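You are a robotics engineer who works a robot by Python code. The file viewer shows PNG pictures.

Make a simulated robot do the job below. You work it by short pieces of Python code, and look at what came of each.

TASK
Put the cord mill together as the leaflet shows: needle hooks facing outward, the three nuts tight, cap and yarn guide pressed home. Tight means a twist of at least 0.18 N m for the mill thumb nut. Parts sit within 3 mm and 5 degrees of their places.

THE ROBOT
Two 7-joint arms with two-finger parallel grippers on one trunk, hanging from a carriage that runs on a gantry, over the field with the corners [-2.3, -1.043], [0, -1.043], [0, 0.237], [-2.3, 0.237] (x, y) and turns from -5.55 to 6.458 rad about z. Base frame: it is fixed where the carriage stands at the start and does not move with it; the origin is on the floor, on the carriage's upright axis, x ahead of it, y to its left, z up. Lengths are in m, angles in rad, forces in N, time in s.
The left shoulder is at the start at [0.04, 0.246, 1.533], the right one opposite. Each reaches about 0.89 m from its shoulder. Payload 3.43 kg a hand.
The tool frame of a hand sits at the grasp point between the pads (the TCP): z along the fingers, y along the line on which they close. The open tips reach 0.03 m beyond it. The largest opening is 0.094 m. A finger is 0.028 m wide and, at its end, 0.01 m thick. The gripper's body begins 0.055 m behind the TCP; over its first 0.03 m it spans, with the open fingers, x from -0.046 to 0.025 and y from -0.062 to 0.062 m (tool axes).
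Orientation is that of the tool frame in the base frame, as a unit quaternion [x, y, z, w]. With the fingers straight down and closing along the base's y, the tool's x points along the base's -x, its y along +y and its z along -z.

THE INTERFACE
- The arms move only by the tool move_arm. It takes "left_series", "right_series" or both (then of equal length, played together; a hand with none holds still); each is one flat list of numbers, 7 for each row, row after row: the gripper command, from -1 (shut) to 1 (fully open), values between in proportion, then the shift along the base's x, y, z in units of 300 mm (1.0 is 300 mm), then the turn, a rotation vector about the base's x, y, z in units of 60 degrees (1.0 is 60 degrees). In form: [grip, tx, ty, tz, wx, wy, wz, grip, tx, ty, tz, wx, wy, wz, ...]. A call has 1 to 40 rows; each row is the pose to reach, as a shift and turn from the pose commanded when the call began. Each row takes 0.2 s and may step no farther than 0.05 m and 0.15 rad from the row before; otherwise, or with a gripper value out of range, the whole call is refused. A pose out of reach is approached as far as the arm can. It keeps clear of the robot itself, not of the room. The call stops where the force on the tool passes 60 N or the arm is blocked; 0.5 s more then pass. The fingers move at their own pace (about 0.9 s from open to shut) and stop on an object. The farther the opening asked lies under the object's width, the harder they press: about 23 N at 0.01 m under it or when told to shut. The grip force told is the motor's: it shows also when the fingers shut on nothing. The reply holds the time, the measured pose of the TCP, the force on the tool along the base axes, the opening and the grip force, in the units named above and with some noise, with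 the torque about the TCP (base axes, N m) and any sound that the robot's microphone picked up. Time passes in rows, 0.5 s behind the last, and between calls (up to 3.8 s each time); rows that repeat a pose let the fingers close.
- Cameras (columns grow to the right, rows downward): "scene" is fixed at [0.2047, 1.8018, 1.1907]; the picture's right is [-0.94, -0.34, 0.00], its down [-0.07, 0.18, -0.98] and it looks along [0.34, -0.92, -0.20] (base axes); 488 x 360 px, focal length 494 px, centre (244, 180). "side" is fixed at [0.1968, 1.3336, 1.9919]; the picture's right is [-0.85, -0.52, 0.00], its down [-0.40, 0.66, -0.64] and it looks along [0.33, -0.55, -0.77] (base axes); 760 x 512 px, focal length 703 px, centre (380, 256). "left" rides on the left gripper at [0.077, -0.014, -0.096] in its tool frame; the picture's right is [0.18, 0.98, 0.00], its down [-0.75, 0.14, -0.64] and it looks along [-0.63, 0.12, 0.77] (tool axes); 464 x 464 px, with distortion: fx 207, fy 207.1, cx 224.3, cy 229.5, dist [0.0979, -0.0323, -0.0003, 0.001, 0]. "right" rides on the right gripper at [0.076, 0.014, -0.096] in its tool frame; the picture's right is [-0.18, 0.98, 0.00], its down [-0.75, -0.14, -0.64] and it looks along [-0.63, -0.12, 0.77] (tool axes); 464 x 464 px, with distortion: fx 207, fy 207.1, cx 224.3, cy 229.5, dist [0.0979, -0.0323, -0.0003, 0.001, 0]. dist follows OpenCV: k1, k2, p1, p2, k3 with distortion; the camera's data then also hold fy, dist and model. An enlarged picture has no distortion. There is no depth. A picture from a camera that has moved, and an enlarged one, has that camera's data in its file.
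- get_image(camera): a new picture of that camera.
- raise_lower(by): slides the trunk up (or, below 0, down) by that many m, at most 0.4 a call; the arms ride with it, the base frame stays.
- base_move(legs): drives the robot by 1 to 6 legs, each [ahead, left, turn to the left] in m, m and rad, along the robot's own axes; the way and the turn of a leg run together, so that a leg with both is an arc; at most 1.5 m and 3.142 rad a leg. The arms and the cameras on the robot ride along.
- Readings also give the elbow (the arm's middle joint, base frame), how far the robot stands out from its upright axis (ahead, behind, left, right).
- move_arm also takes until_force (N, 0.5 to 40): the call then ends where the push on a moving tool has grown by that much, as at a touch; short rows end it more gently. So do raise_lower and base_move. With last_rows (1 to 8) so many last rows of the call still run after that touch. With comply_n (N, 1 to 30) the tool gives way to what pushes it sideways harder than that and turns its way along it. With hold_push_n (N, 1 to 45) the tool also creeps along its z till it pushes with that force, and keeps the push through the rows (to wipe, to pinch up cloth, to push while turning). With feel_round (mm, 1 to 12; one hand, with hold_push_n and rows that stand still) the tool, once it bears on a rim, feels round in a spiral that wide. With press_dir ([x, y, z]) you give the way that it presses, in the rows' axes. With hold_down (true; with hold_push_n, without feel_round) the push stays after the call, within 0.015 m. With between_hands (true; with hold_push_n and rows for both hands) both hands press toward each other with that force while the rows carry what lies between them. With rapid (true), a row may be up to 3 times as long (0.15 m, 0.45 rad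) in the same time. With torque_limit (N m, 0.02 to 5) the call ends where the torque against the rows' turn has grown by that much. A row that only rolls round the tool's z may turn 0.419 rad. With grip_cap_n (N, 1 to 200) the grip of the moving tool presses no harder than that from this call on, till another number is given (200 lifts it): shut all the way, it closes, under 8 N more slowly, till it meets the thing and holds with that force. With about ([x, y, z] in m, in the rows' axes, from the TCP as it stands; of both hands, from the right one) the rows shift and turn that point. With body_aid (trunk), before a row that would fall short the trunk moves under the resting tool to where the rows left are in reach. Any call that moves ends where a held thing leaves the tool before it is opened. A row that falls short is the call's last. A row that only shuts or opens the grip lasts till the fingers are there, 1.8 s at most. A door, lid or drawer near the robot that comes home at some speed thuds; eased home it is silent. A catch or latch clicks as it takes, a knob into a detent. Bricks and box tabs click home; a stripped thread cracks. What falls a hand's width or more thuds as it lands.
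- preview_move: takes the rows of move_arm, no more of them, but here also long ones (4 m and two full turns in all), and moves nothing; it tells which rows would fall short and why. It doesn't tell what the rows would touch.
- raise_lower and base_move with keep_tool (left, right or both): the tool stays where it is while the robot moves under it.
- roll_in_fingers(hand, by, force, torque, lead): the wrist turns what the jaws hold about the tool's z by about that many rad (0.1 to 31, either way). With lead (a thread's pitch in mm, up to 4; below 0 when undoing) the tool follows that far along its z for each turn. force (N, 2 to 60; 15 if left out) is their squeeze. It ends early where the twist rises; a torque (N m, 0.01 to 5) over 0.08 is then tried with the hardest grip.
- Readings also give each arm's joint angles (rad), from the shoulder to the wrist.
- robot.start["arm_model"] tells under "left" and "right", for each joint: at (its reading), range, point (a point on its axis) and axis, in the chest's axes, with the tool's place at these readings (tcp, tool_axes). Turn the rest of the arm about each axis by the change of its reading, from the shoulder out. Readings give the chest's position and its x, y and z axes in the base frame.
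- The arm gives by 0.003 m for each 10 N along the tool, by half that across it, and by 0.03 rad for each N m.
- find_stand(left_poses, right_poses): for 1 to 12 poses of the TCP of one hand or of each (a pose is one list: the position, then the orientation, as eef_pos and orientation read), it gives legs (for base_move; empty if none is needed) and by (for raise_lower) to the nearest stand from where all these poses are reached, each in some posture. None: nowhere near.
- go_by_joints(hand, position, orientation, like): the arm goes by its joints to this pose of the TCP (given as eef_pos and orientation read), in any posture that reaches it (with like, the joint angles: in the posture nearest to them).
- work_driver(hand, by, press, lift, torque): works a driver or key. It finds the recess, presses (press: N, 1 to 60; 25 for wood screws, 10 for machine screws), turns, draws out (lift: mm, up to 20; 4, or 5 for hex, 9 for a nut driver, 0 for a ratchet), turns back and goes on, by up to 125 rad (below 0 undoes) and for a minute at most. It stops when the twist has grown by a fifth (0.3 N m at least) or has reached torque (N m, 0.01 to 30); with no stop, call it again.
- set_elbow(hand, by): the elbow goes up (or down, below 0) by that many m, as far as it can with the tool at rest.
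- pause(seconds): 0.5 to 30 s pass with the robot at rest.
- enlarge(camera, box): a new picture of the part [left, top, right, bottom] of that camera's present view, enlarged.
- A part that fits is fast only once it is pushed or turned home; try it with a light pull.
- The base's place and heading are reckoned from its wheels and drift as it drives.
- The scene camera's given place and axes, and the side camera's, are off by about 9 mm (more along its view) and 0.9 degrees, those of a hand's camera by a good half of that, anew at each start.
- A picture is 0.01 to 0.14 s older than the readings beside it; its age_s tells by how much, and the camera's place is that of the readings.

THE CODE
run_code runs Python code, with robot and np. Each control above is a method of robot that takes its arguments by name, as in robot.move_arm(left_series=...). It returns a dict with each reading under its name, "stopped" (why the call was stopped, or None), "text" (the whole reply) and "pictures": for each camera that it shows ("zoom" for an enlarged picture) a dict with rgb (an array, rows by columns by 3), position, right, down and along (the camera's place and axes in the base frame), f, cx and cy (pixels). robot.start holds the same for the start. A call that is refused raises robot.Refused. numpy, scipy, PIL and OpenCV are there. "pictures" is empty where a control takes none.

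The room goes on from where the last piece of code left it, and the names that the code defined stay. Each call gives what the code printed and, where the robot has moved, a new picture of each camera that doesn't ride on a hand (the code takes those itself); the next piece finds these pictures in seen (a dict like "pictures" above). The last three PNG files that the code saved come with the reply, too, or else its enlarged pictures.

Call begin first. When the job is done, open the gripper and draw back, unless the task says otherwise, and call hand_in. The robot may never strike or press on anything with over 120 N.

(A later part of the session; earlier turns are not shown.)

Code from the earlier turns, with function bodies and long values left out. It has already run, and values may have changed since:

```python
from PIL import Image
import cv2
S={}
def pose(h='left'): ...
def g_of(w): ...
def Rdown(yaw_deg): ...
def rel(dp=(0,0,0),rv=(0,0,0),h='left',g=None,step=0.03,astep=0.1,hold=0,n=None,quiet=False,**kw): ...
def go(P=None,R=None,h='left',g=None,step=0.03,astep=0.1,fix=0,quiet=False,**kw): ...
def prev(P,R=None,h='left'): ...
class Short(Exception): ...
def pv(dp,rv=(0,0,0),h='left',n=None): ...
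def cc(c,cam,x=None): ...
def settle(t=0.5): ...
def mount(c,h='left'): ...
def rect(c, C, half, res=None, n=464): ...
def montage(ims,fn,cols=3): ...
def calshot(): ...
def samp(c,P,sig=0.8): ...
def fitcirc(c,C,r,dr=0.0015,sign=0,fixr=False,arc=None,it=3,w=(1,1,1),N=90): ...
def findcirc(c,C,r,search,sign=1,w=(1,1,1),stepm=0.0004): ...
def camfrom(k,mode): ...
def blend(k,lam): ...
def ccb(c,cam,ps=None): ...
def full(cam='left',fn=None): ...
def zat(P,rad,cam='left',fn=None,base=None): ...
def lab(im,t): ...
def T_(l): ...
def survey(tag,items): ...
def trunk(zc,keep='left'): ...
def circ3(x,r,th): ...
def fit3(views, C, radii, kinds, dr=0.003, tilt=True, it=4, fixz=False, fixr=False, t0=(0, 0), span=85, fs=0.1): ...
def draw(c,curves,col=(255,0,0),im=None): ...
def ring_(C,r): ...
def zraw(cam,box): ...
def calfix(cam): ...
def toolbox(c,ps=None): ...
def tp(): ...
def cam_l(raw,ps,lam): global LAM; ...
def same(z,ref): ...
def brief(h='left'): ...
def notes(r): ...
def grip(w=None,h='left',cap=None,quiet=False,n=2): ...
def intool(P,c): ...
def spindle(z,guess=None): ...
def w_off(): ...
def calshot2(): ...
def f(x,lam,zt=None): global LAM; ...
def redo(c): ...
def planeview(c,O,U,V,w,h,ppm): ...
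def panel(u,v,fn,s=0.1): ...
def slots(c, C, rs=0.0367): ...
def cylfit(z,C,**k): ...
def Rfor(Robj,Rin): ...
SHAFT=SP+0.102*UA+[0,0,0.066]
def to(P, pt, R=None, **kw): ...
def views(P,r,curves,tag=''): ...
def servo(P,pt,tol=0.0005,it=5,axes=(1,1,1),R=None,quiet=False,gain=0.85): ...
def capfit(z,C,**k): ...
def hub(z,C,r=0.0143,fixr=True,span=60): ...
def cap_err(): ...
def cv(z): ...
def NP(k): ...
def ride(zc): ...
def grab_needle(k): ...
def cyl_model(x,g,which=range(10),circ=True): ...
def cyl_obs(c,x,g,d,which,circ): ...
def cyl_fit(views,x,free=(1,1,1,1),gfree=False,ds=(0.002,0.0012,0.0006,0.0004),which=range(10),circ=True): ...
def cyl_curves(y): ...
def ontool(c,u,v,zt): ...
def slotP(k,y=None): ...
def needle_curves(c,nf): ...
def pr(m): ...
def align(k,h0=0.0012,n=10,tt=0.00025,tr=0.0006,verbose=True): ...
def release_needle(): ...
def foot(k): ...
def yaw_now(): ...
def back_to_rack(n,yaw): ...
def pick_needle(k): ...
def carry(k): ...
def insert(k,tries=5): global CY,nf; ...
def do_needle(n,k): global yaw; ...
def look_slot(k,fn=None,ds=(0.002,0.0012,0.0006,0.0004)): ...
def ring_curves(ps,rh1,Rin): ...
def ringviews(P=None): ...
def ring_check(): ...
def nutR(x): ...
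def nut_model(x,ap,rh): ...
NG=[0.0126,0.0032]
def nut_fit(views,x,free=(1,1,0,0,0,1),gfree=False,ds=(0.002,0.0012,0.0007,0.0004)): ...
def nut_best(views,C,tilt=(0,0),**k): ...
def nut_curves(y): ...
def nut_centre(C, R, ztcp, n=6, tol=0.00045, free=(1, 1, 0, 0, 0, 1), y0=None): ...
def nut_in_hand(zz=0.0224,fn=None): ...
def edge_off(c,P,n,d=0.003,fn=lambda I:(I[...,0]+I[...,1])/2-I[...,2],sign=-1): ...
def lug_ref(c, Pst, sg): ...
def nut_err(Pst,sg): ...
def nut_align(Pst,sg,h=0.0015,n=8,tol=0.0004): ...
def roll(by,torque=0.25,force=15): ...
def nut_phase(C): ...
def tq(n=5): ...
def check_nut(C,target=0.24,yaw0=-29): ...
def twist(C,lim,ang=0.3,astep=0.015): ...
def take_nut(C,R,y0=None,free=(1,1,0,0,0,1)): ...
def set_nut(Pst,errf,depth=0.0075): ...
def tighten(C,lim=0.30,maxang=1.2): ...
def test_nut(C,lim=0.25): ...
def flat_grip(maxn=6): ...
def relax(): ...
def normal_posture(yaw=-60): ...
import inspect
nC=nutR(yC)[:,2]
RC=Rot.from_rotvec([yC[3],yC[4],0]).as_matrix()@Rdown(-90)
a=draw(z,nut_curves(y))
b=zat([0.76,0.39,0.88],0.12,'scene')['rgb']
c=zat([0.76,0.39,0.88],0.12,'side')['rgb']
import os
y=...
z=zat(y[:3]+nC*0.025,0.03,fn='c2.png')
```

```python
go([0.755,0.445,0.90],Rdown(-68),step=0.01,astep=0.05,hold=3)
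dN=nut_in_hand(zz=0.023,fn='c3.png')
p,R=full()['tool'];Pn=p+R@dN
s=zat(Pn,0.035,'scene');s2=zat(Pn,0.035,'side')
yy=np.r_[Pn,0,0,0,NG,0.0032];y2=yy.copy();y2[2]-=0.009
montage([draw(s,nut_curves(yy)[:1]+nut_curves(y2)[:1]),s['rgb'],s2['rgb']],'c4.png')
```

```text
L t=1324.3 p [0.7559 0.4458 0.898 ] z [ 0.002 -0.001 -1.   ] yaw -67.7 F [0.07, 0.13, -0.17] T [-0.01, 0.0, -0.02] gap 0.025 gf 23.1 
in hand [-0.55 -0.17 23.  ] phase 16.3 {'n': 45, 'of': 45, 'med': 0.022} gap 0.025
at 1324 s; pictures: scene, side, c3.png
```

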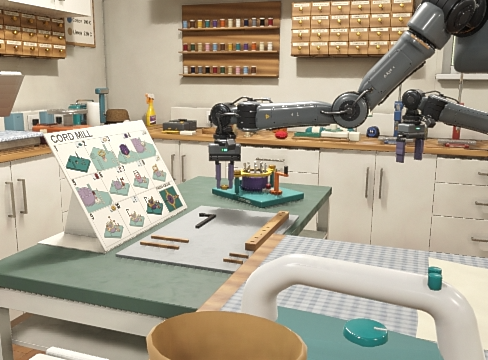

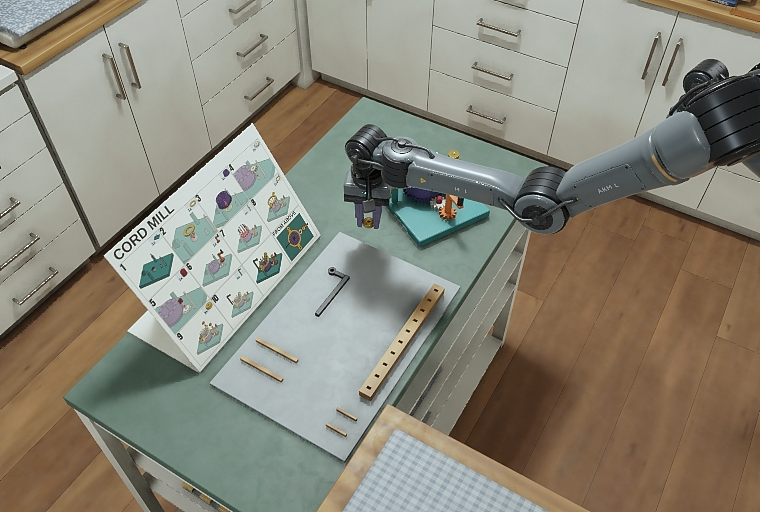

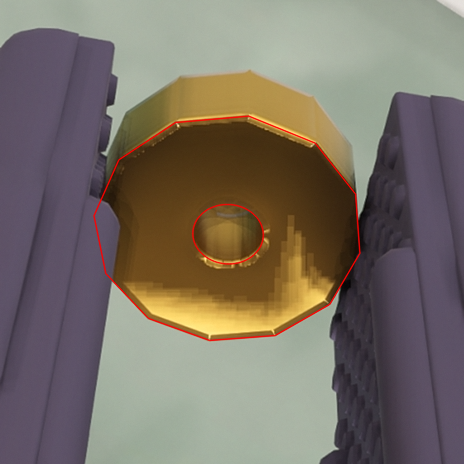

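View /workdir/runs/start0/c4.png

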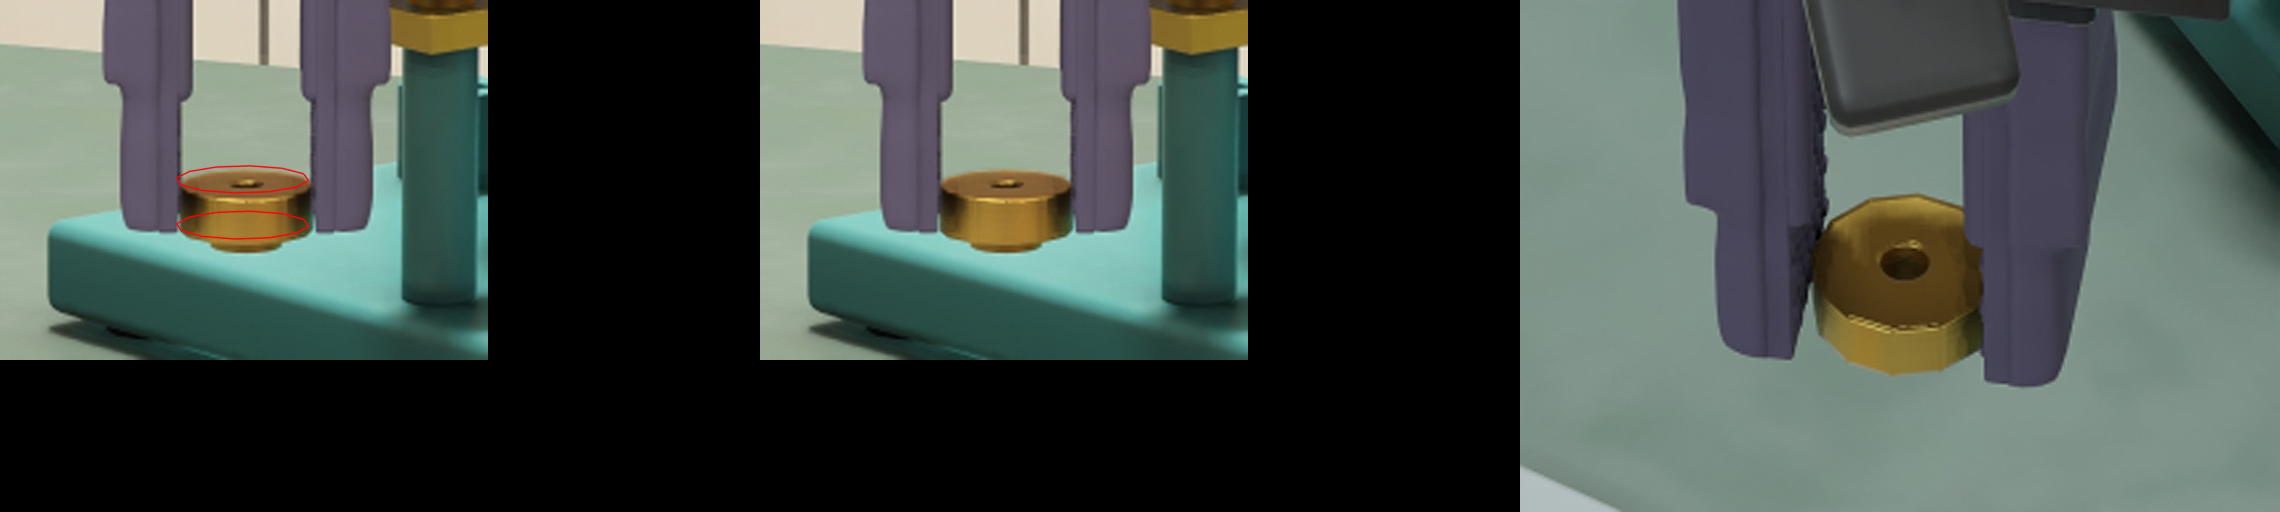

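```python
dN=dN+np.array([0,0,0.0]);nb=dN+[0,0,0.012]
go([0.755,0.445,0.99],step=0.02)
ride(1.42) if False else None
print(prev([SHAFT[0],SHAFT[1],0.985],Rdown(-68))['text'])
go([SHAFT[0],SHAFT[1],0.985],Rdown(-68),step=0.015,hold=3)
print(S['left_joint angles'],S.keys())
z=zat(SHAFT,0.07,fn='c5.png')
```

```text
L t=1325.8 p [0.7545 0.4442 0.9901] z [ 0.002 -0.001 -1.   ] yaw -67.8 F [-0.2, -0.8, -0.6] T [-0.02, 0.02, -0.01] gap 0.025 gf 22.9 
every row is in reach
every row is in reach
L t=1329.1 p [0.6326 0.2958 0.9863] z [-0.002 -0.003 -1.   ] yaw -67.8 F [-0.14, 0.19, -0.26] T [0.01, 0.0, -0.01] gap 0.025 gf 22.4 
[0.298, 0.096, 0.339, 1.676, -0.016, -1.991, -0.925] dict_keys(['stopped', 'text', 'clock', 'left_eef_pos', 'left_orientation', 'left_force', 'left_mean force', 'left_wrist_torque', 'left_finger_gap', 'left_gripper_force', 'left_joint angles', 'left_elbow', 'right_eef_pos', 'right_orientation', 'right_force', 'right_mean force', 'right_wrist_torque', 'right_finger_gap', 'right_gripper_force', 'right_joint angles', 'right_elbow', "left joints allow a turn about the tool's z of", 'trunk travel left (down, up)', 'robot x, y, heading', 'stands out', 'chest position', 'chest axes'])
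at 1329 s; pictures: scene, side, c5.png
```

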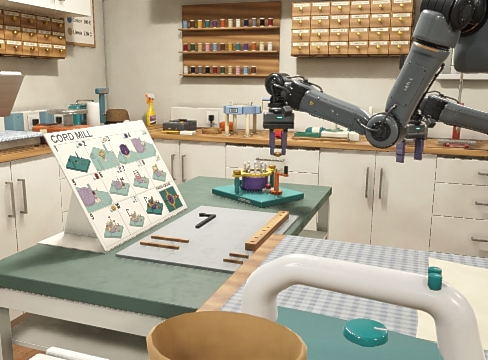

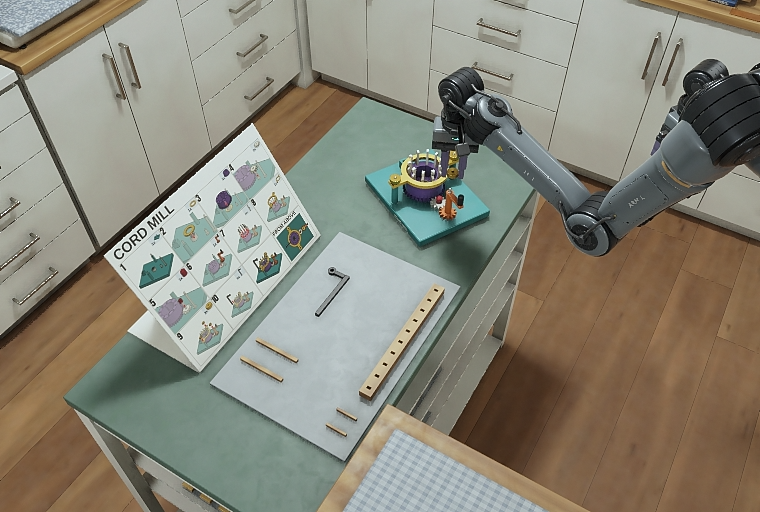

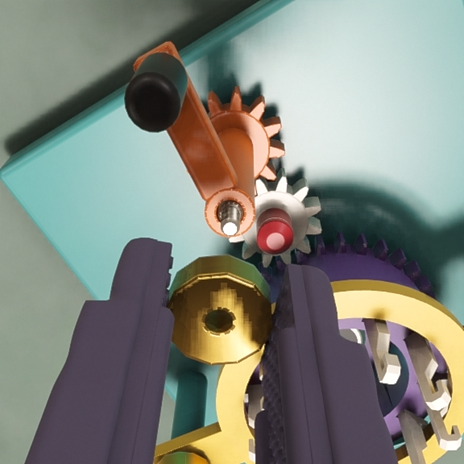

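```python
trunk(1.46);print(S['left_joint angles'],S['chest position'])
R68=Rdown(-68)
go([SHAFT[0],SHAFT[1],SHAFT[2]+0.035+0.026],R68,step=0.006,hold=3)
servo(SHAFT+[0,0,0.026],nb,R=R68,it=3,gain=0.5)
z0=zat(SHAFT+[-0.015,0.012,0],0.04);z1=zat(SHAFT,0.016)
montage([draw(z0,[SHAFT[None],ring_(SHAFT-[0,0,0.0095],0.008)]),draw(z1,[SHAFT[None],ring_(SHAFT-[0,0,0.0095],0.008)]),zat(SHAFT,0.03,'scene')['rgb']],'c6.png')
```

```text
[0.243, 0.086, 0.33, 1.508, 0.028, -1.768, -0.955] [0.0004, 0.2337, 1.456]
L t=1332.2 p [0.6326 0.2966 0.9692] z [-0.002  0.004 -1.   ] yaw -68.1 F [0.0, 0.05, -0.43] T [-0.01, -0.03, -0.02] gap 0.025 gf 23.0 
servo 1 [-0.4 -0.1  0.1] [-3.5 -1.5  2.6]
at 1333 s; pictures: scene, side, c6.png
```

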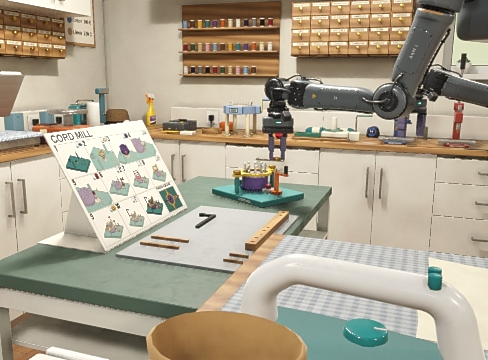

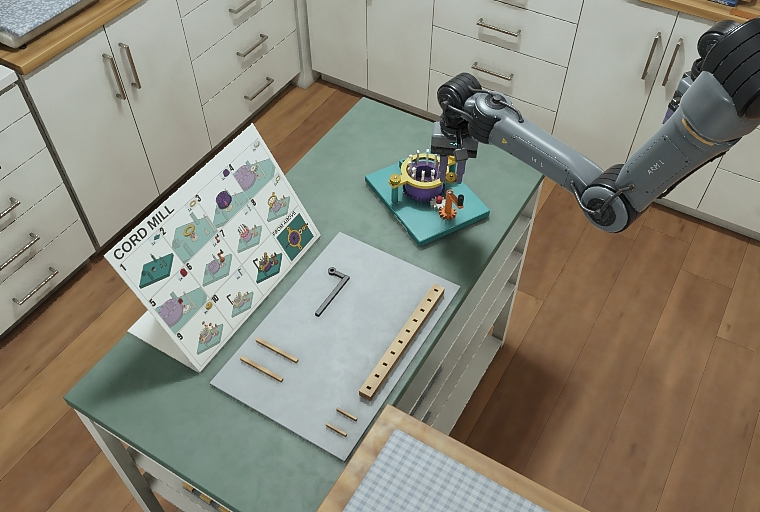

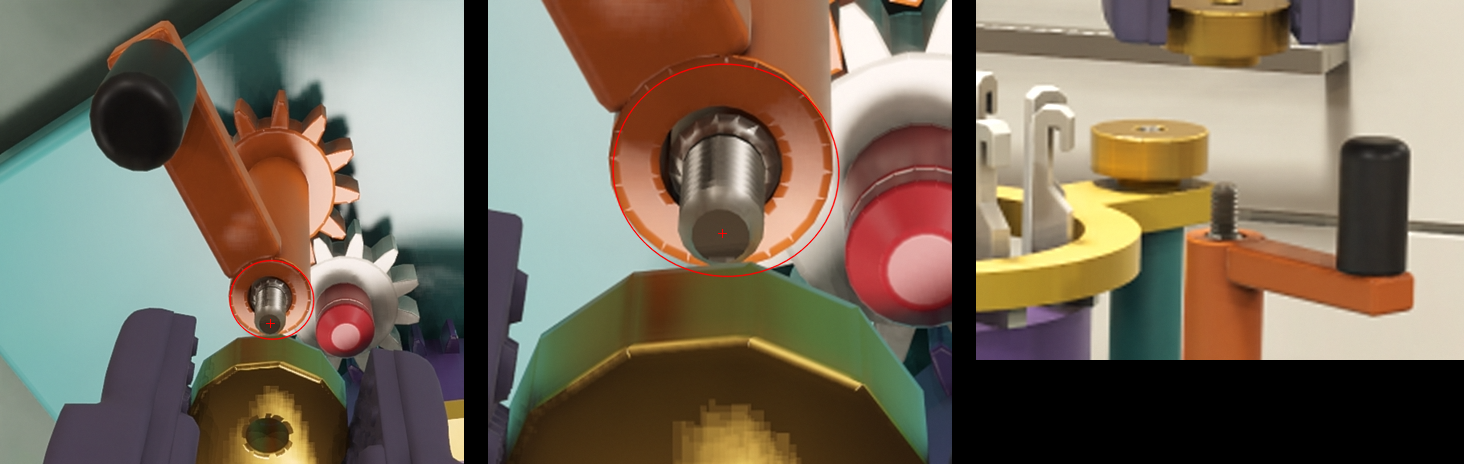

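```python
p,R=full()['tool'];z=zat(p+R@dN,0.022);p,R=z['tool']
y,inf=nut_best([z],p+R@dN,free=(1,1,1,0,0,1));print(intool(y[:3],z)*1e3,inf)
dN=nut_in_hand(zz=0.0235);nb=dN+[0,0,0.012]
def errC():
    p,R=full()['tool'];e=SHAFT-(p+R@nb);print('  stud-nut',(e*1e3).round(2));return e
servo(SHAFT+[0,0,0.004],nb,R=R68,it=4,gain=0.45)
e=errC()
s=zat(SHAFT,0.02,'scene');s2=zat(SHAFT,0.02,'side');h=zat(SHAFT,0.025)
montage([s['rgb'],h['rgb']],'c7.png')
```

```text
[-0.1465 -0.2219 22.4945] {'n': 35, 'of': 48, 'med': 0.034}
in hand [-0.96 -0.09 23.5 ] phase 15.7 {'n': 34, 'of': 48, 'med': 0.051} gap 0.025
servo 4 [-0.2  0.8  1.4] [-2.5 -0.8  1.9]
  stud-nut [-0.18  0.81 -2.63]
at 1336 s; pictures: scene, side, c7.png
```

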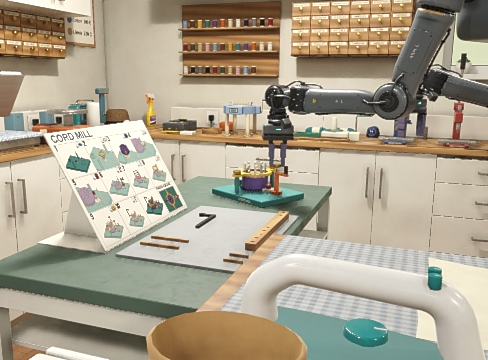

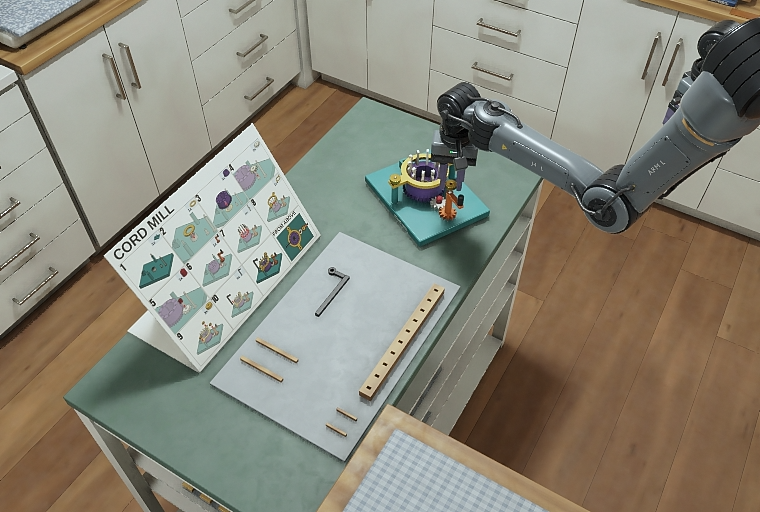

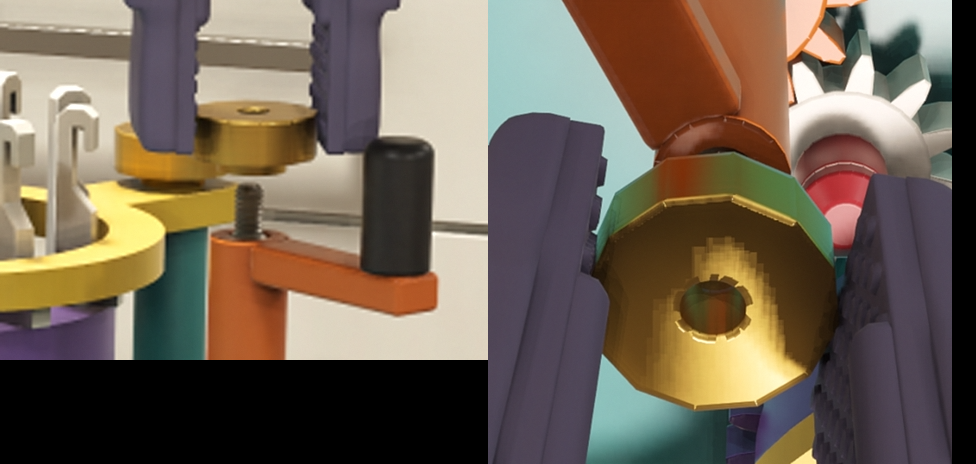

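```python
def tube_ref(c,C0,fn=None):
    # tube's side silhouette (right) and near rim, by template alignment on the plane z=0.8992
    I=rect(c,np.r_[C0[:2],0.8992],0.025,n=501);return I
I0=rect(z0,np.r_[SHAFT[:2],0.8992],0.025,n=501);I1=rect(h,np.r_[SHAFT[:2],0.8992],0.025,n=501)
I2=rect(z1,np.r_[SHAFT[:2],0.9095],0.01,n=501)
for I in (I0,I1): cv2.circle(I,(250,250),80,(0,255,0),1)
cv2.circle(I2,(250,250),50,(0,255,0),1)
montage([I0,I1],'c8.png'); Image.fromarray(I2).save('c9.png')
```

```text
at 1336 s; pictures: c8.png, c9.png
```

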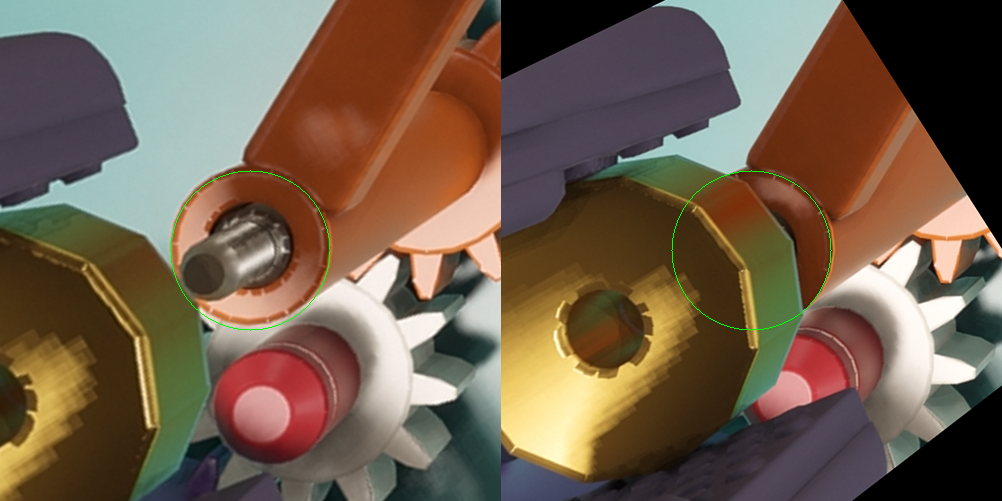

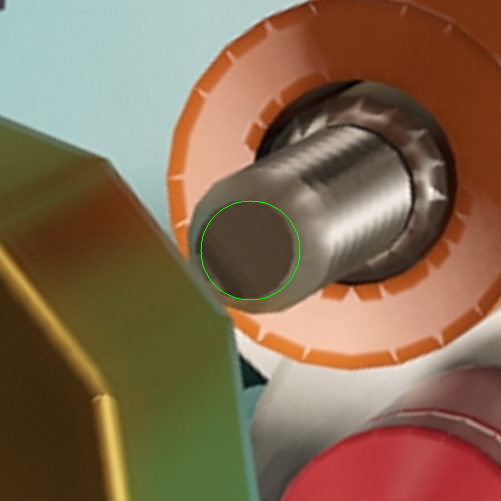

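```python
SH2=SHAFT+np.array([0.0005,0.0001,0]);nb=np.array([-0.0006,-0.00012,0.035])
def errC():
    p,R=full()['tool'];e=SH2-(p+R@nb);print('  stud-nut',(e*1e3).round(2));return e
e=set_nut(SH2,errC,depth=0.0065)
brief()
s=zat(SHAFT,0.02,'scene');h=zat(SHAFT,0.025)
montage([s['rgb'],h['rgb']],'c10.png')
```

```text
stud-nut [ 0.48  0.59 -3.13]
  stud-nut [ 0.91  0.36 -2.74]
  stud-nut [ 1.1  -0.18 -2.25]
  stud-nut [ 1.09 -0.17 -2.35]
  stud-nut [ 1.09 -0.18 -2.35]
  stud-nut [-0.85 -0.49 -2.17]
  stud-nut [-0.87 -0.54 -2.29]
  stud-nut [-0.21  1.2  -1.15]
   >> stopped in row 5 (left hand): the force on the tool changed by as much as was asked
L t=1341.3 p [0.6349 0.297  0.9454] z [-0.001  0.003 -1.   ] yaw -68.1 F [0.9, 0.5, 0.1] T [-0.02, -0.01, -0.02] gap 0.025 gf 23.3 STOP
  stud-nut [-0.13  0.05 -0.41]
  stud-nut [-0.85  0.77 -2.16]
  stud-nut [-0.75  0.62 -1.95]
  stud-nut [-0.91 -0.34 -2.87]
  stud-nut [-0.06 -0.6  -1.7 ]
  stud-nut [-0.16 -0.64 -1.8 ]
  stud-nut [-0.05 -0.6  -1.6 ]
  stud-nut [-0.23  1.71 -1.36]
  stud-nut [-0.37  1.83 -1.38]
   >> stopped in row 10 (left hand): the force on the tool changed by as much as was asked
L t=1348.5 p [0.6336 0.2982 0.9399] z [-0.002  0.004 -1.   ] yaw -68.1 F [-0.3, -0.3, -0.5] T [0.03, 0.0, -0.01] gap 0.025 gf 23.2 STOP
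  stud-nut [ 0.3  -1.07  5.32]
   >> stopped in row 3 (left hand): the force on the tool changed by as much as was asked
L t=1349.7 p [0.6336 0.2982 0.9399] z [-0.001  0.003 -1.   ] yaw -68.1 F [-0.1, -0.1, 0.3] T [-0.01, 0.0, -0.03] gap 0.025 gf 23.2 STOP
  stud-nut [ 0.27 -1.04  5.32]
L t=1349.7 p [0.6336 0.2982 0.9399] z [-0.001  0.003 -1.   ] yaw -68.1 F [-0.1, -0.1, 0.3] T [-0.01, 0.0, -0.03] gap 0.025 gf 23.2 STOP
at 1350 s; pictures: scene, side, c10.png
```

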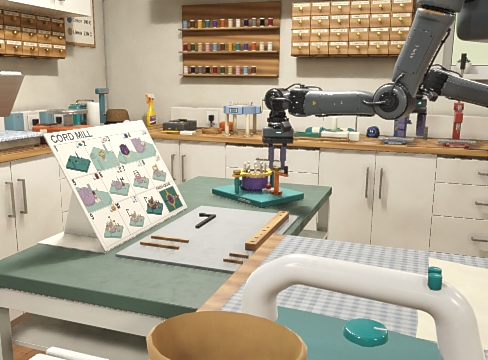

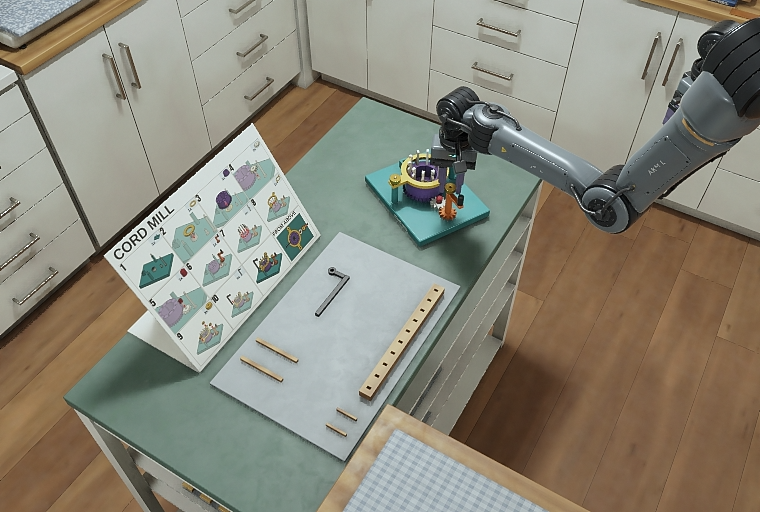

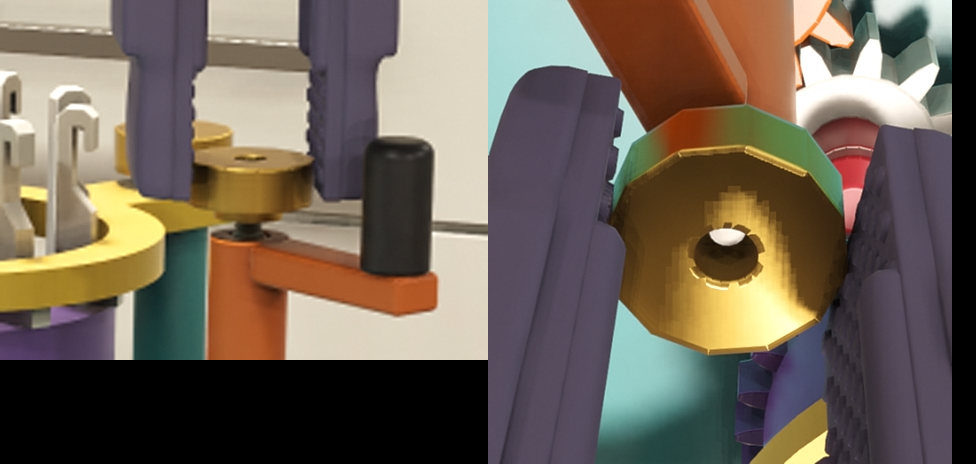

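```python
print(S["left joints allow a turn about the tool's z of"])
p,R=pose();print(prev(p,Rdown(-68-110))['text'])
rel([0,0,-0.0008],hold=2)
p,R=full()['tool']
r=rel([0,0,-0.0003],[0,0,-1.8],astep=0.07,about=list(map(float,R@np.array([nb[0],nb[1],0]))),torque_limit=0.15)
rel(hold=3);errC();nut_in_hand(zz=0.023,fn='c11.png')
```

```text
[3.316, -5.236]
every row is in reach
every row is in reach
L t=1350.3 p [0.6336 0.2982 0.9399] z [-0.001  0.003 -1.   ] yaw -68.1 F [-0.09, 0.28, 0.05] T [-0.01, 0.05, 0.0] gap 0.025 gf 22.7 
L t=1355.8 p [0.6348 0.2959 0.9393] z [ 0.008 -0.003 -1.   ] yaw -171.1 F [6.3, 1.1, -1.7] T [0.01, -0.15, 0.05] gap 0.025 gf 23.1 
L t=1356.7 p [0.6348 0.2959 0.9393] z [ 0.01  -0.003 -1.   ] yaw -171.3 F [5.19, 1.58, -1.38] T [-0.01, -0.11, 0.03] gap 0.025 gf 22.8 
  stud-nut [-0.19  0.37  5.15]
in hand [-0.3  -0.19 23.01] phase 16.2 {'n': 47, 'of': 52, 'med': 0.029} gap 0.025
at 1357 s; pictures: scene, side, c11.png
```

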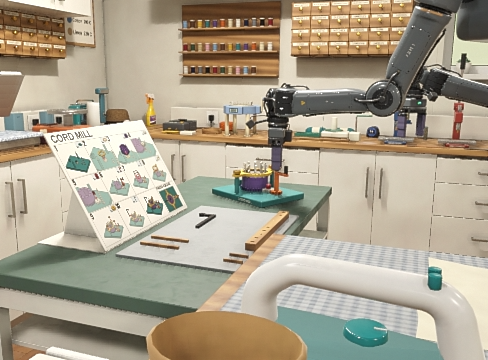

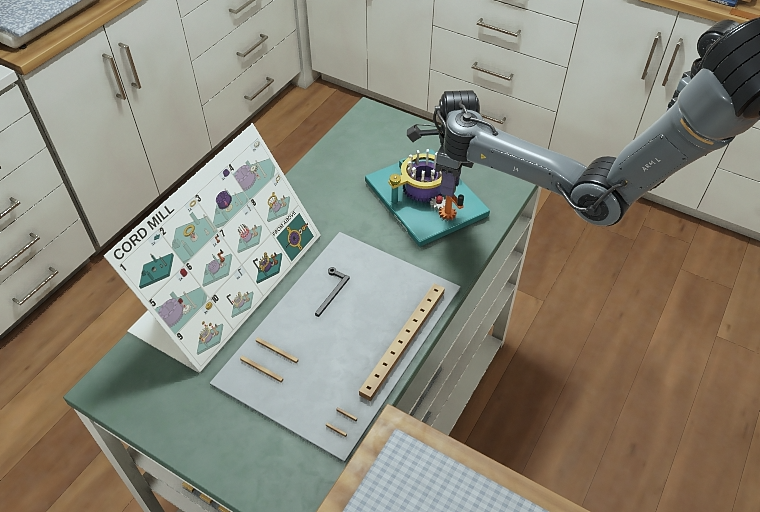

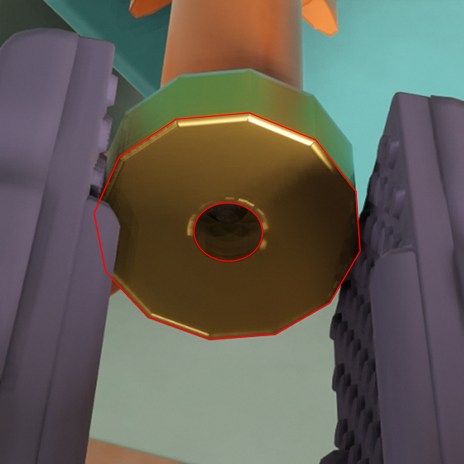

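```python
rel([0.001,0.0003,0],hold=3)
grip(0.033)
CT=np.r_[SHAFT[:2]+[0.0005,0.0003],SHAFT[2]-0.0053+0.012]
R=Rdown(yaw_now());servo(CT,np.array([0,0,0.0224]),R=R,it=2,gain=0.4)
y,z=nut_centre(CT,R,0.0224,n=6,tol=0.0005)
print(y);brief()
s=zat(SHAFT,0.02,'scene');montage([draw(z,nut_curves(y)),s['rgb']],'c12.png');print(S['left_joint angles'])
```

```text
L t=1357.6 p [0.6348 0.2959 0.9393] z [ 0.008 -0.003 -1.   ] yaw -171.3 F [3.07, 0.85, -0.29] T [0.02, -0.11, 0.01] gap 0.025 gf 22.9 
L t=1358.6 p [0.6343 0.2956 0.9394] z [ 0.004 -0.002 -1.   ] yaw -171.2 F [1.07, 0.54, -0.26] T [0.0, -0.01, -0.01] gap 0.0332 gf 0.0 
servo 2 [-0.4  0.1 -0.8] [-4.4 -0.5 -0.4]
  nut in tool [ 0.5   0.33 23.21] {'n': 49, 'of': 53, 'med': 0.026}
  nut in tool [ 0.24  0.49 22.26] {'n': 53, 'of': 57, 'med': 0.034}
  nut in tool [ 0.2   0.3  22.61] {'n': 48, 'of': 56, 'med': 0.027}
[ 0.6341  0.2963  0.9162  0.      0.     -0.0885  0.0124  0.0033]
L t=1360.8 p [0.634  0.2965 0.939 ] z [-0.     0.002 -1.   ] yaw -171.2 F [0.2, -0.1, 0.0] T [0.04, -0.01, 0.01] gap 0.0332 gf 0.1 
[0.309, 0.12, 0.485, 1.279, -0.869, -1.628, -2.019]
at 1361 s; pictures: scene, side, c12.png
```

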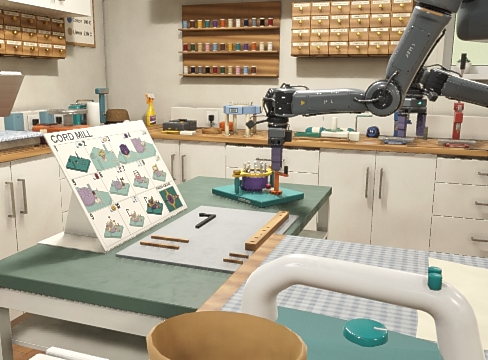

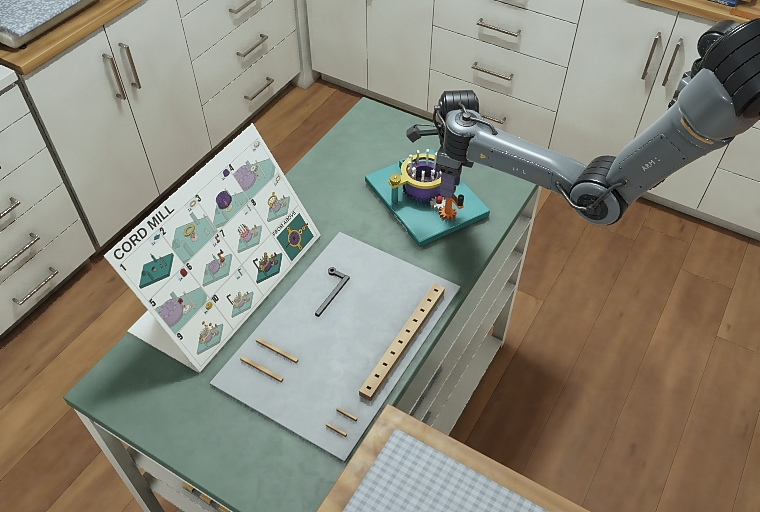

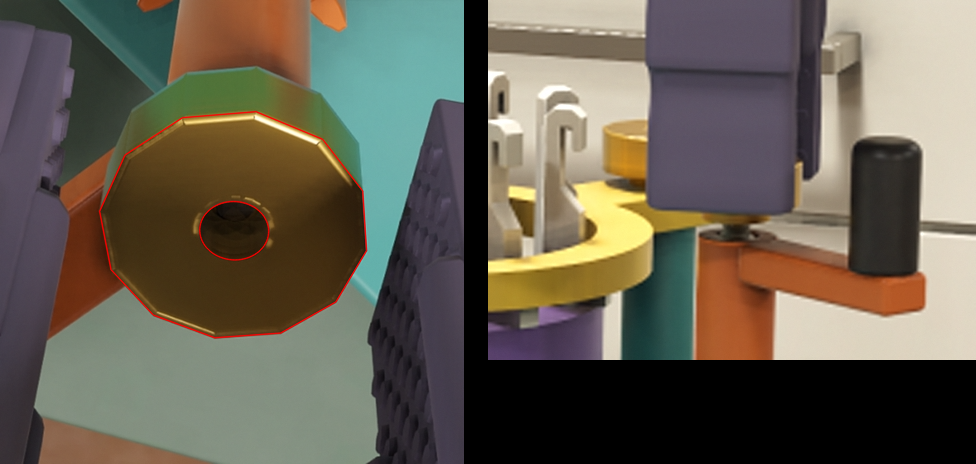

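```python
r=roll(28)
print(r['text'][:600])
s=zat(SHAFT,0.02,'scene');z=zat(CT,0.03);montage([z['rgb'],s['rgb']],'c13.png')
```

```text
>> fingers rolled: 7.453
   >> strokes: 9
L t=1424.8 p [0.6335 0.295  0.9351] z [ 0.006  0.006 -1.   ] yaw 88.7 F [-0.01, -0.13, -0.08] T [0.01, -0.03, 0.0] gap 0.0394 gf 0.1 
None [0.415, 0.358, 0.209, 1.058, -1.475, -1.346, -3.012]
clock: 1424.8
left_eef_pos: [0.6335, 0.295, 0.9351]
left_orientation: [-0.699, 0.715, 0.0, 0.004]
left_force: [0.5, 0.0, -0.8]
left_mean force: [-0.01, -0.13, -0.08]
left_wrist_torque: [0.01, -0.03, 0.0]
left_finger_gap: 0.0394
left_gripper_force: 0.1
left_joint angles: [0.415, 0.358, 0.209, 1.058, -1.475, -1.346, -3.012]
left_elbow: [0.3707, 0.4324, 1.1799]
right_eef_pos: [0.2413, -0.0512, 1.0251]
right_orientation: [0.293, 0.956, 0.0, 0.0]
right_force: [0.6, 0.2, 0.1]
right_mean force: [-0.04, 0.09, 0.2]
right_wrist_torque: [0.04, 0.0, -0.03]
right_finger_gap: 0.094
right_gripper_force: 0.0
at 1425 s; pictures: scene, side, c13.png
```

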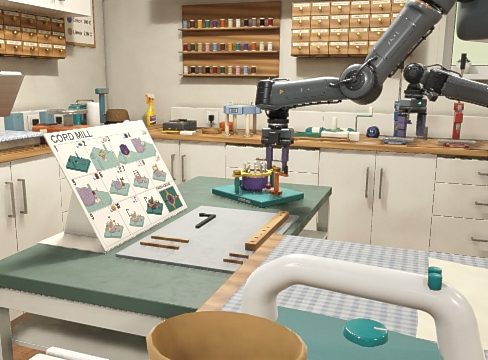

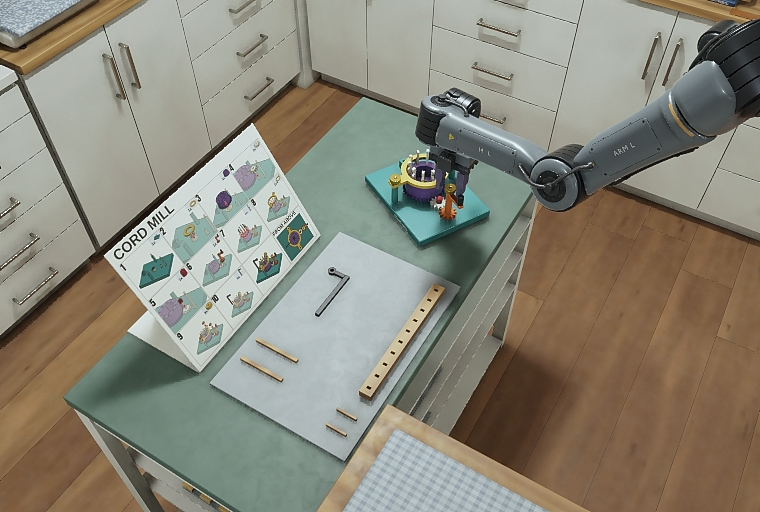

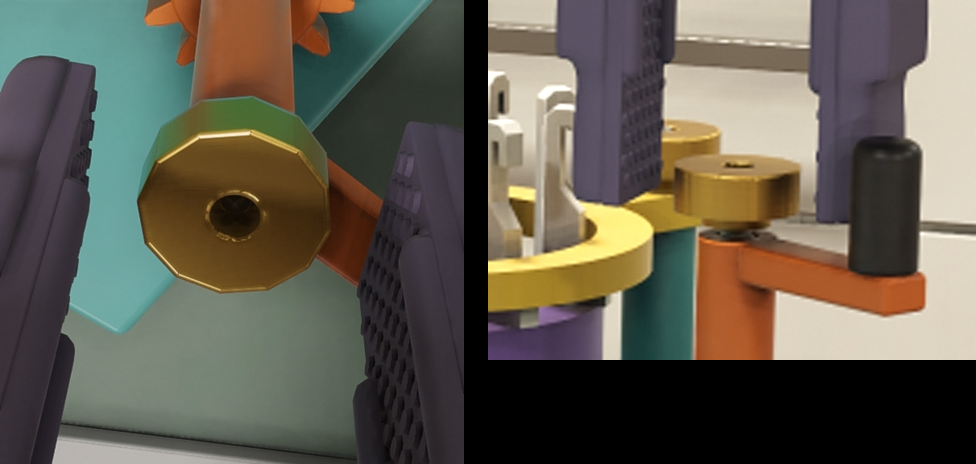

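```python
print(r['text'][600:]);print({k:v for k,v in r.items() if k not in S or 'roll' in k})
s=zat(SHAFT-[0,0,0.005],0.012,'scene');s2=zat(SHAFT-[0,0,0.005],0.02,'side')
montage([cv2.resize(s['rgb'][100:300,120:370],None,fx=3,fy=3,interpolation=cv2.INTER_CUBIC),s2['rgb']],'c14.png')
```

```text
right_joint angles: [-0.042, 0.098, -0.504, 2.018, 0.18, -1.939, 0.342]
right_elbow: [-0.1062, -0.0156, 1.1178]
trunk travel left (down, up): [-0.689, 0.092]
robot x, y, heading: [0.0016, 0.2349, -0.598]
stands out: [0.57, 0.094, 0.532, 0.335]
chest position: [-0.001, 0.2335, 1.4565]
chest axes: [[0.8278, -0.561, 0.0], [0.561, 0.8278, 0.0], [0.0, 0.0, 1.0]]
fingers rolled: 7.453
strokes: 9
{'fingers rolled': 7.453, 'pictures': {}}
at 1425 s; pictures: c14.png
```

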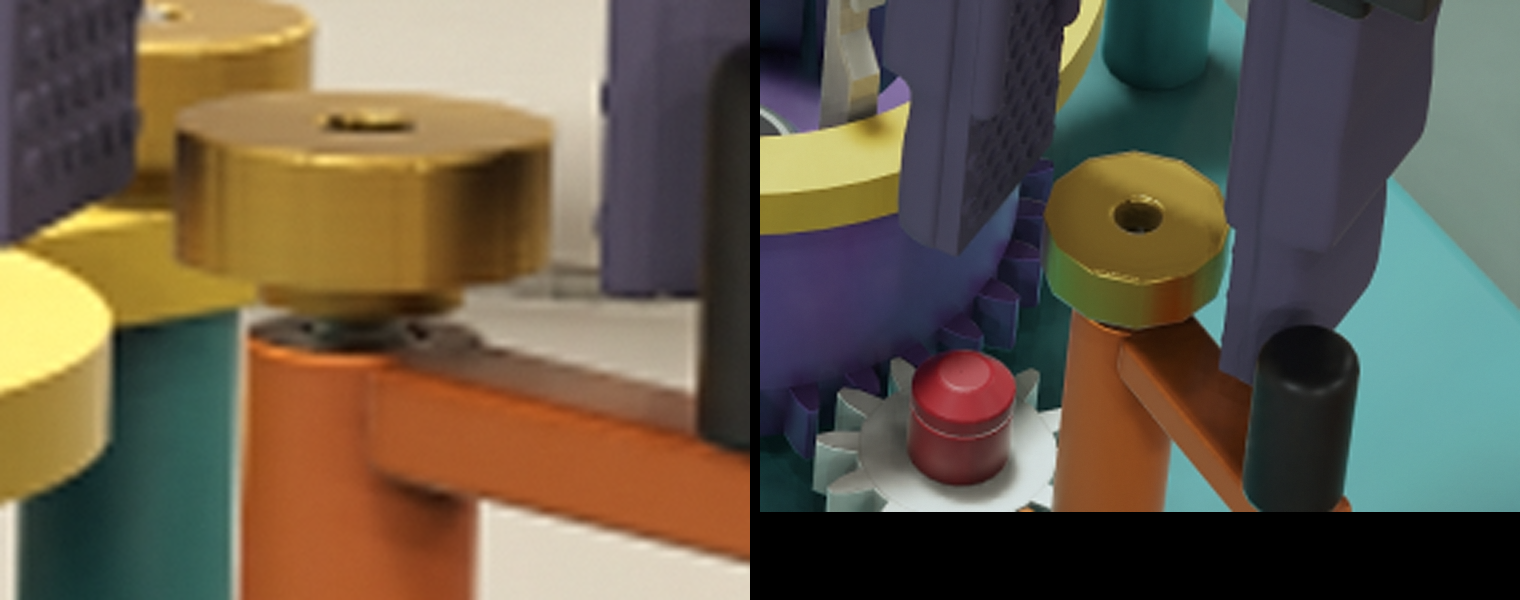

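```python
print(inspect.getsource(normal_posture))
rel([0,0,0.05],step=0.01,hold=1)
normal_posture(-20);print(S['left_joint angles'],S['chest position'])
CT=np.array([0.6341,0.2963,0.9148]);R=Rdown(-20)
go(CT+[0,0,0.0224+0.02],R,g=g_of(0.034),step=0.008,hold=3)
y,z=nut_centre(CT,R,0.0224,n=8,tol=0.0005);brief();print(y,S['left_joint angles'])
```

```text
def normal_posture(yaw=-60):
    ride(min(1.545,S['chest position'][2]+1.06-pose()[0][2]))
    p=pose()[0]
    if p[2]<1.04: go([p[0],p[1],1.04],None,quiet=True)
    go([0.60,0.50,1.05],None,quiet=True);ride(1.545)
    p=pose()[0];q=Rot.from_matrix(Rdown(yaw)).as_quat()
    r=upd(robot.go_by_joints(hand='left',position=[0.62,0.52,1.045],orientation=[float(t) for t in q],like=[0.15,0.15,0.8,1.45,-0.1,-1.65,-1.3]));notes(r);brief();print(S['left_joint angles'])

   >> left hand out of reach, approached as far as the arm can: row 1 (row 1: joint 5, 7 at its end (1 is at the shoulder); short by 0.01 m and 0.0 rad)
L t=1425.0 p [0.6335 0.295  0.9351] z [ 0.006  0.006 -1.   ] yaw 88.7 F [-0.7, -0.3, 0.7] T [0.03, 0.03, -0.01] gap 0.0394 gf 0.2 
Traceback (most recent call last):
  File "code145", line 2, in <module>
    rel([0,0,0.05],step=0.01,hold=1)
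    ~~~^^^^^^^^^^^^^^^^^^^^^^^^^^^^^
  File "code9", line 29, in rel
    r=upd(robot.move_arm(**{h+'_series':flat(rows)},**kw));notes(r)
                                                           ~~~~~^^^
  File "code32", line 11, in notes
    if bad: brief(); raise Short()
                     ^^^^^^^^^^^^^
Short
at 1425 s; pictures: scene, side
```

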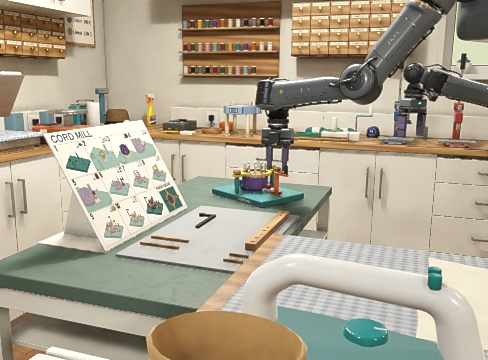

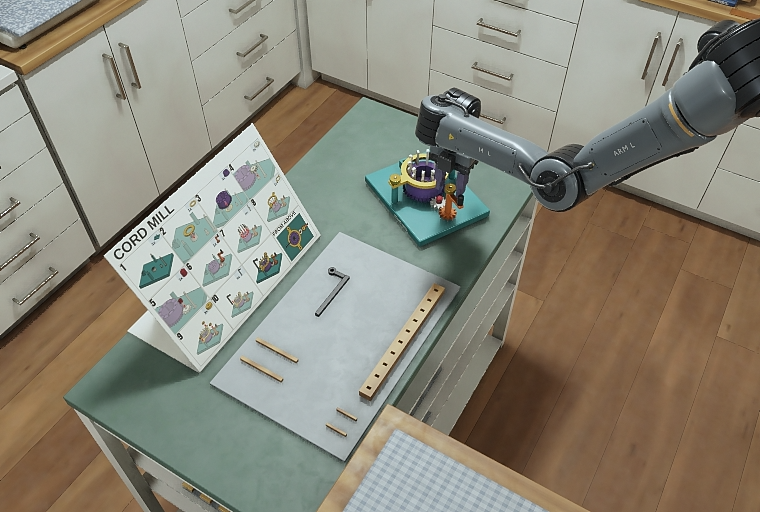

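```python
ride(1.54);brief()
print(prev(pose()[0],Rdown(88.7+100))['text'])
rel([0,0,0],[0,0,1.7],astep=0.12);print(S['left_joint angles'])
normal_posture(-20);print(S['left_joint angles'],S['chest position'])
```

```text
L t=1426.5 p [0.6348 0.2952 1.019 ] z [ 0.006  0.006 -1.   ] yaw 88.7 F [-1.4, -0.1, 0.1] T [-0.02, 0.02, -0.02] gap 0.0394 gf 0.1 
every row is in reach
every row is in reach
L t=1430.0 p [0.6335 0.2966 1.0201] z [-0.006  0.006 -1.   ] yaw -173.7 F [0.6, 1.3, -0.3] T [-0.02, -0.01, -0.01] gap 0.0394 gf 0.0 
[0.316, 0.129, 0.482, 1.257, -0.909, -1.62, -2.023]
L t=1436.4 p [0.621  0.5211 1.0441] z [-0.002 -0.002 -1.   ] yaw -19.7 F [-1.0, -0.9, 0.7] T [0.01, -0.02, -0.01] gap 0.0394 gf 0.0 
[0.134, 0.155, 0.787, 1.492, 0.099, -1.7, -0.646]
[0.134, 0.155, 0.787, 1.492, 0.099, -1.7, -0.646] [-0.0004, 0.2346, 1.5464]
at 1436 s; pictures: scene, side
```

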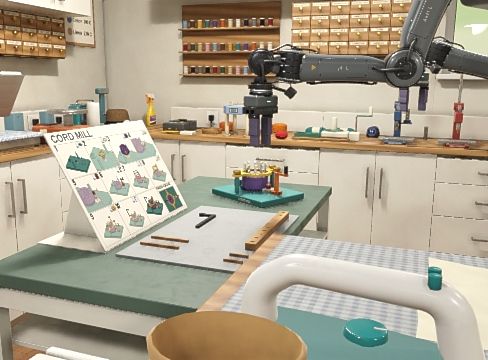

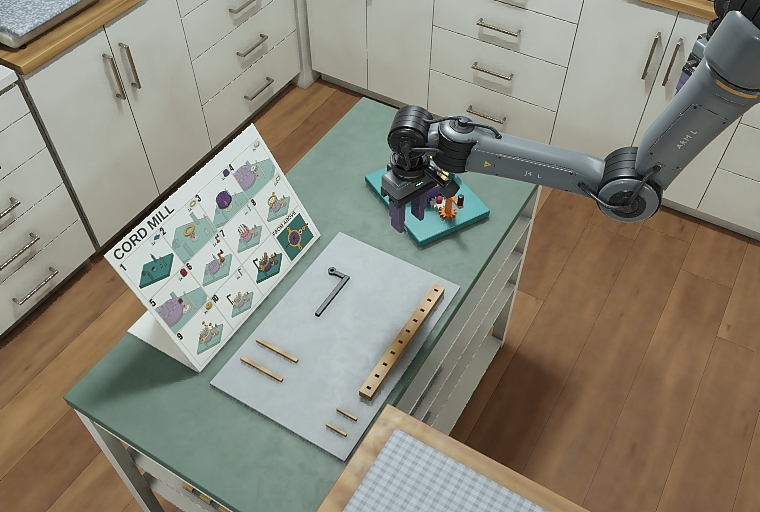

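```python
CT=np.array([0.6341,0.2963,0.9148]);R=Rdown(-60)
go([CT[0],CT[1],1.02],R,g=g_of(0.034),step=0.02,hold=1)
ride(1.50)
go(CT+[0,0,0.0224+0.02],R,step=0.008,hold=3)
print(S['left_joint angles'])
y,z=nut_centre(CT,R,0.0224,n=8,tol=0.0005);brief();print(y,S['left_joint angles'])
print(prev(pose()[0],Rdown(60))['text'],S["left joints allow a turn about the tool's z of"])
Image.fromarray(draw(z,nut_curves(y))).save('c15.png')
```

```text
L t=1439.3 p [0.6352 0.2958 1.0202] z [ 0.002  0.003 -1.   ] yaw -60.5 F [0.4, 0.1, 0.5] T [-0.03, -0.01, 0.02] gap 0.0341 gf 0.1 
L t=1441.8 p [0.6352 0.2969 0.9552] z [ 0.004 -0.005 -1.   ] yaw -60.0 F [0.27, -0.01, -0.16] T [0.02, 0.02, -0.02] gap 0.0341 gf 0.0 
[0.243, 0.086, 0.346, 1.304, -0.052, -1.557, -0.754]
  nut in tool [ 0.96  0.   41.03] {'n': 52, 'of': 55, 'med': 0.023}
  nut in tool [-0.19 -0.5  25.18] {'n': 51, 'of': 56, 'med': 0.03}
  nut in tool [ 0.27 -0.4  22.85] {'n': 53, 'of': 56, 'med': 0.016}
L t=1444.2 p [0.6346 0.2959 0.9382] z [ 0.003 -0.006 -1.   ] yaw -60.0 F [0.2, -0.5, 0.0] T [0.03, 0.01, -0.01] gap 0.0341 gf 0.1 
[0.6338 0.2965 0.9148 0.     0.     0.2439 0.0124 0.0033] [0.25, 0.091, 0.344, 1.239, -0.052, -1.499, -0.752]
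every row is in reach
every row is in reach [4.014, -6.283]
at 1444 s; pictures: scene, side, c15.png
```

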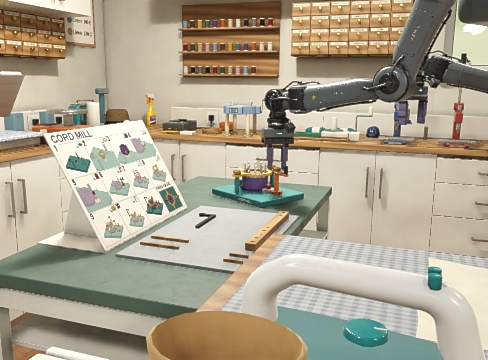

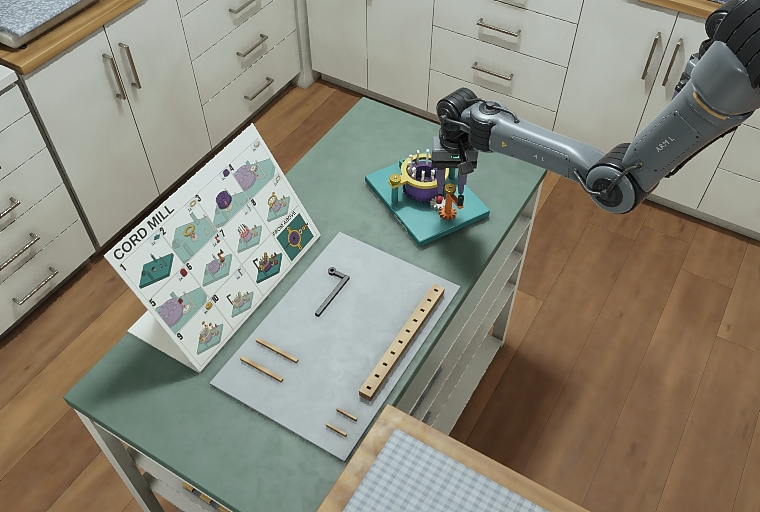

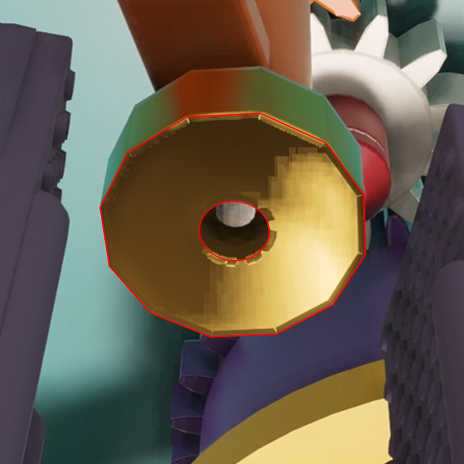

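```python
r=roll(16)
s=zat(SHAFT-[0,0,0.005],0.012,'scene');z=zat(CT,0.03);montage([z['rgb'],cv2.resize(s['rgb'][100:300,120:370],None,fx=2.3,fy=2.3,interpolation=cv2.INTER_CUBIC)],'c16.png')
```

```text
>> fingers rolled: 10.734
   >> strokes: 8
   >> stopped: the twist at the wrist rose to the torque asked for
L t=1504.3 p [0.6345 0.297  0.9346] z [-0.     0.006 -1.   ] yaw -137.3 F [0.21, 0.28, 0.1] T [0.0, -0.02, -0.03] gap 0.0391 gf 0.1 STOP
the twist at the wrist rose to the torque asked for [0.473, 0.552, -0.291, 0.942, -1.241, -0.916, -0.604]
at 1504 s; pictures: scene, side, c16.png
```

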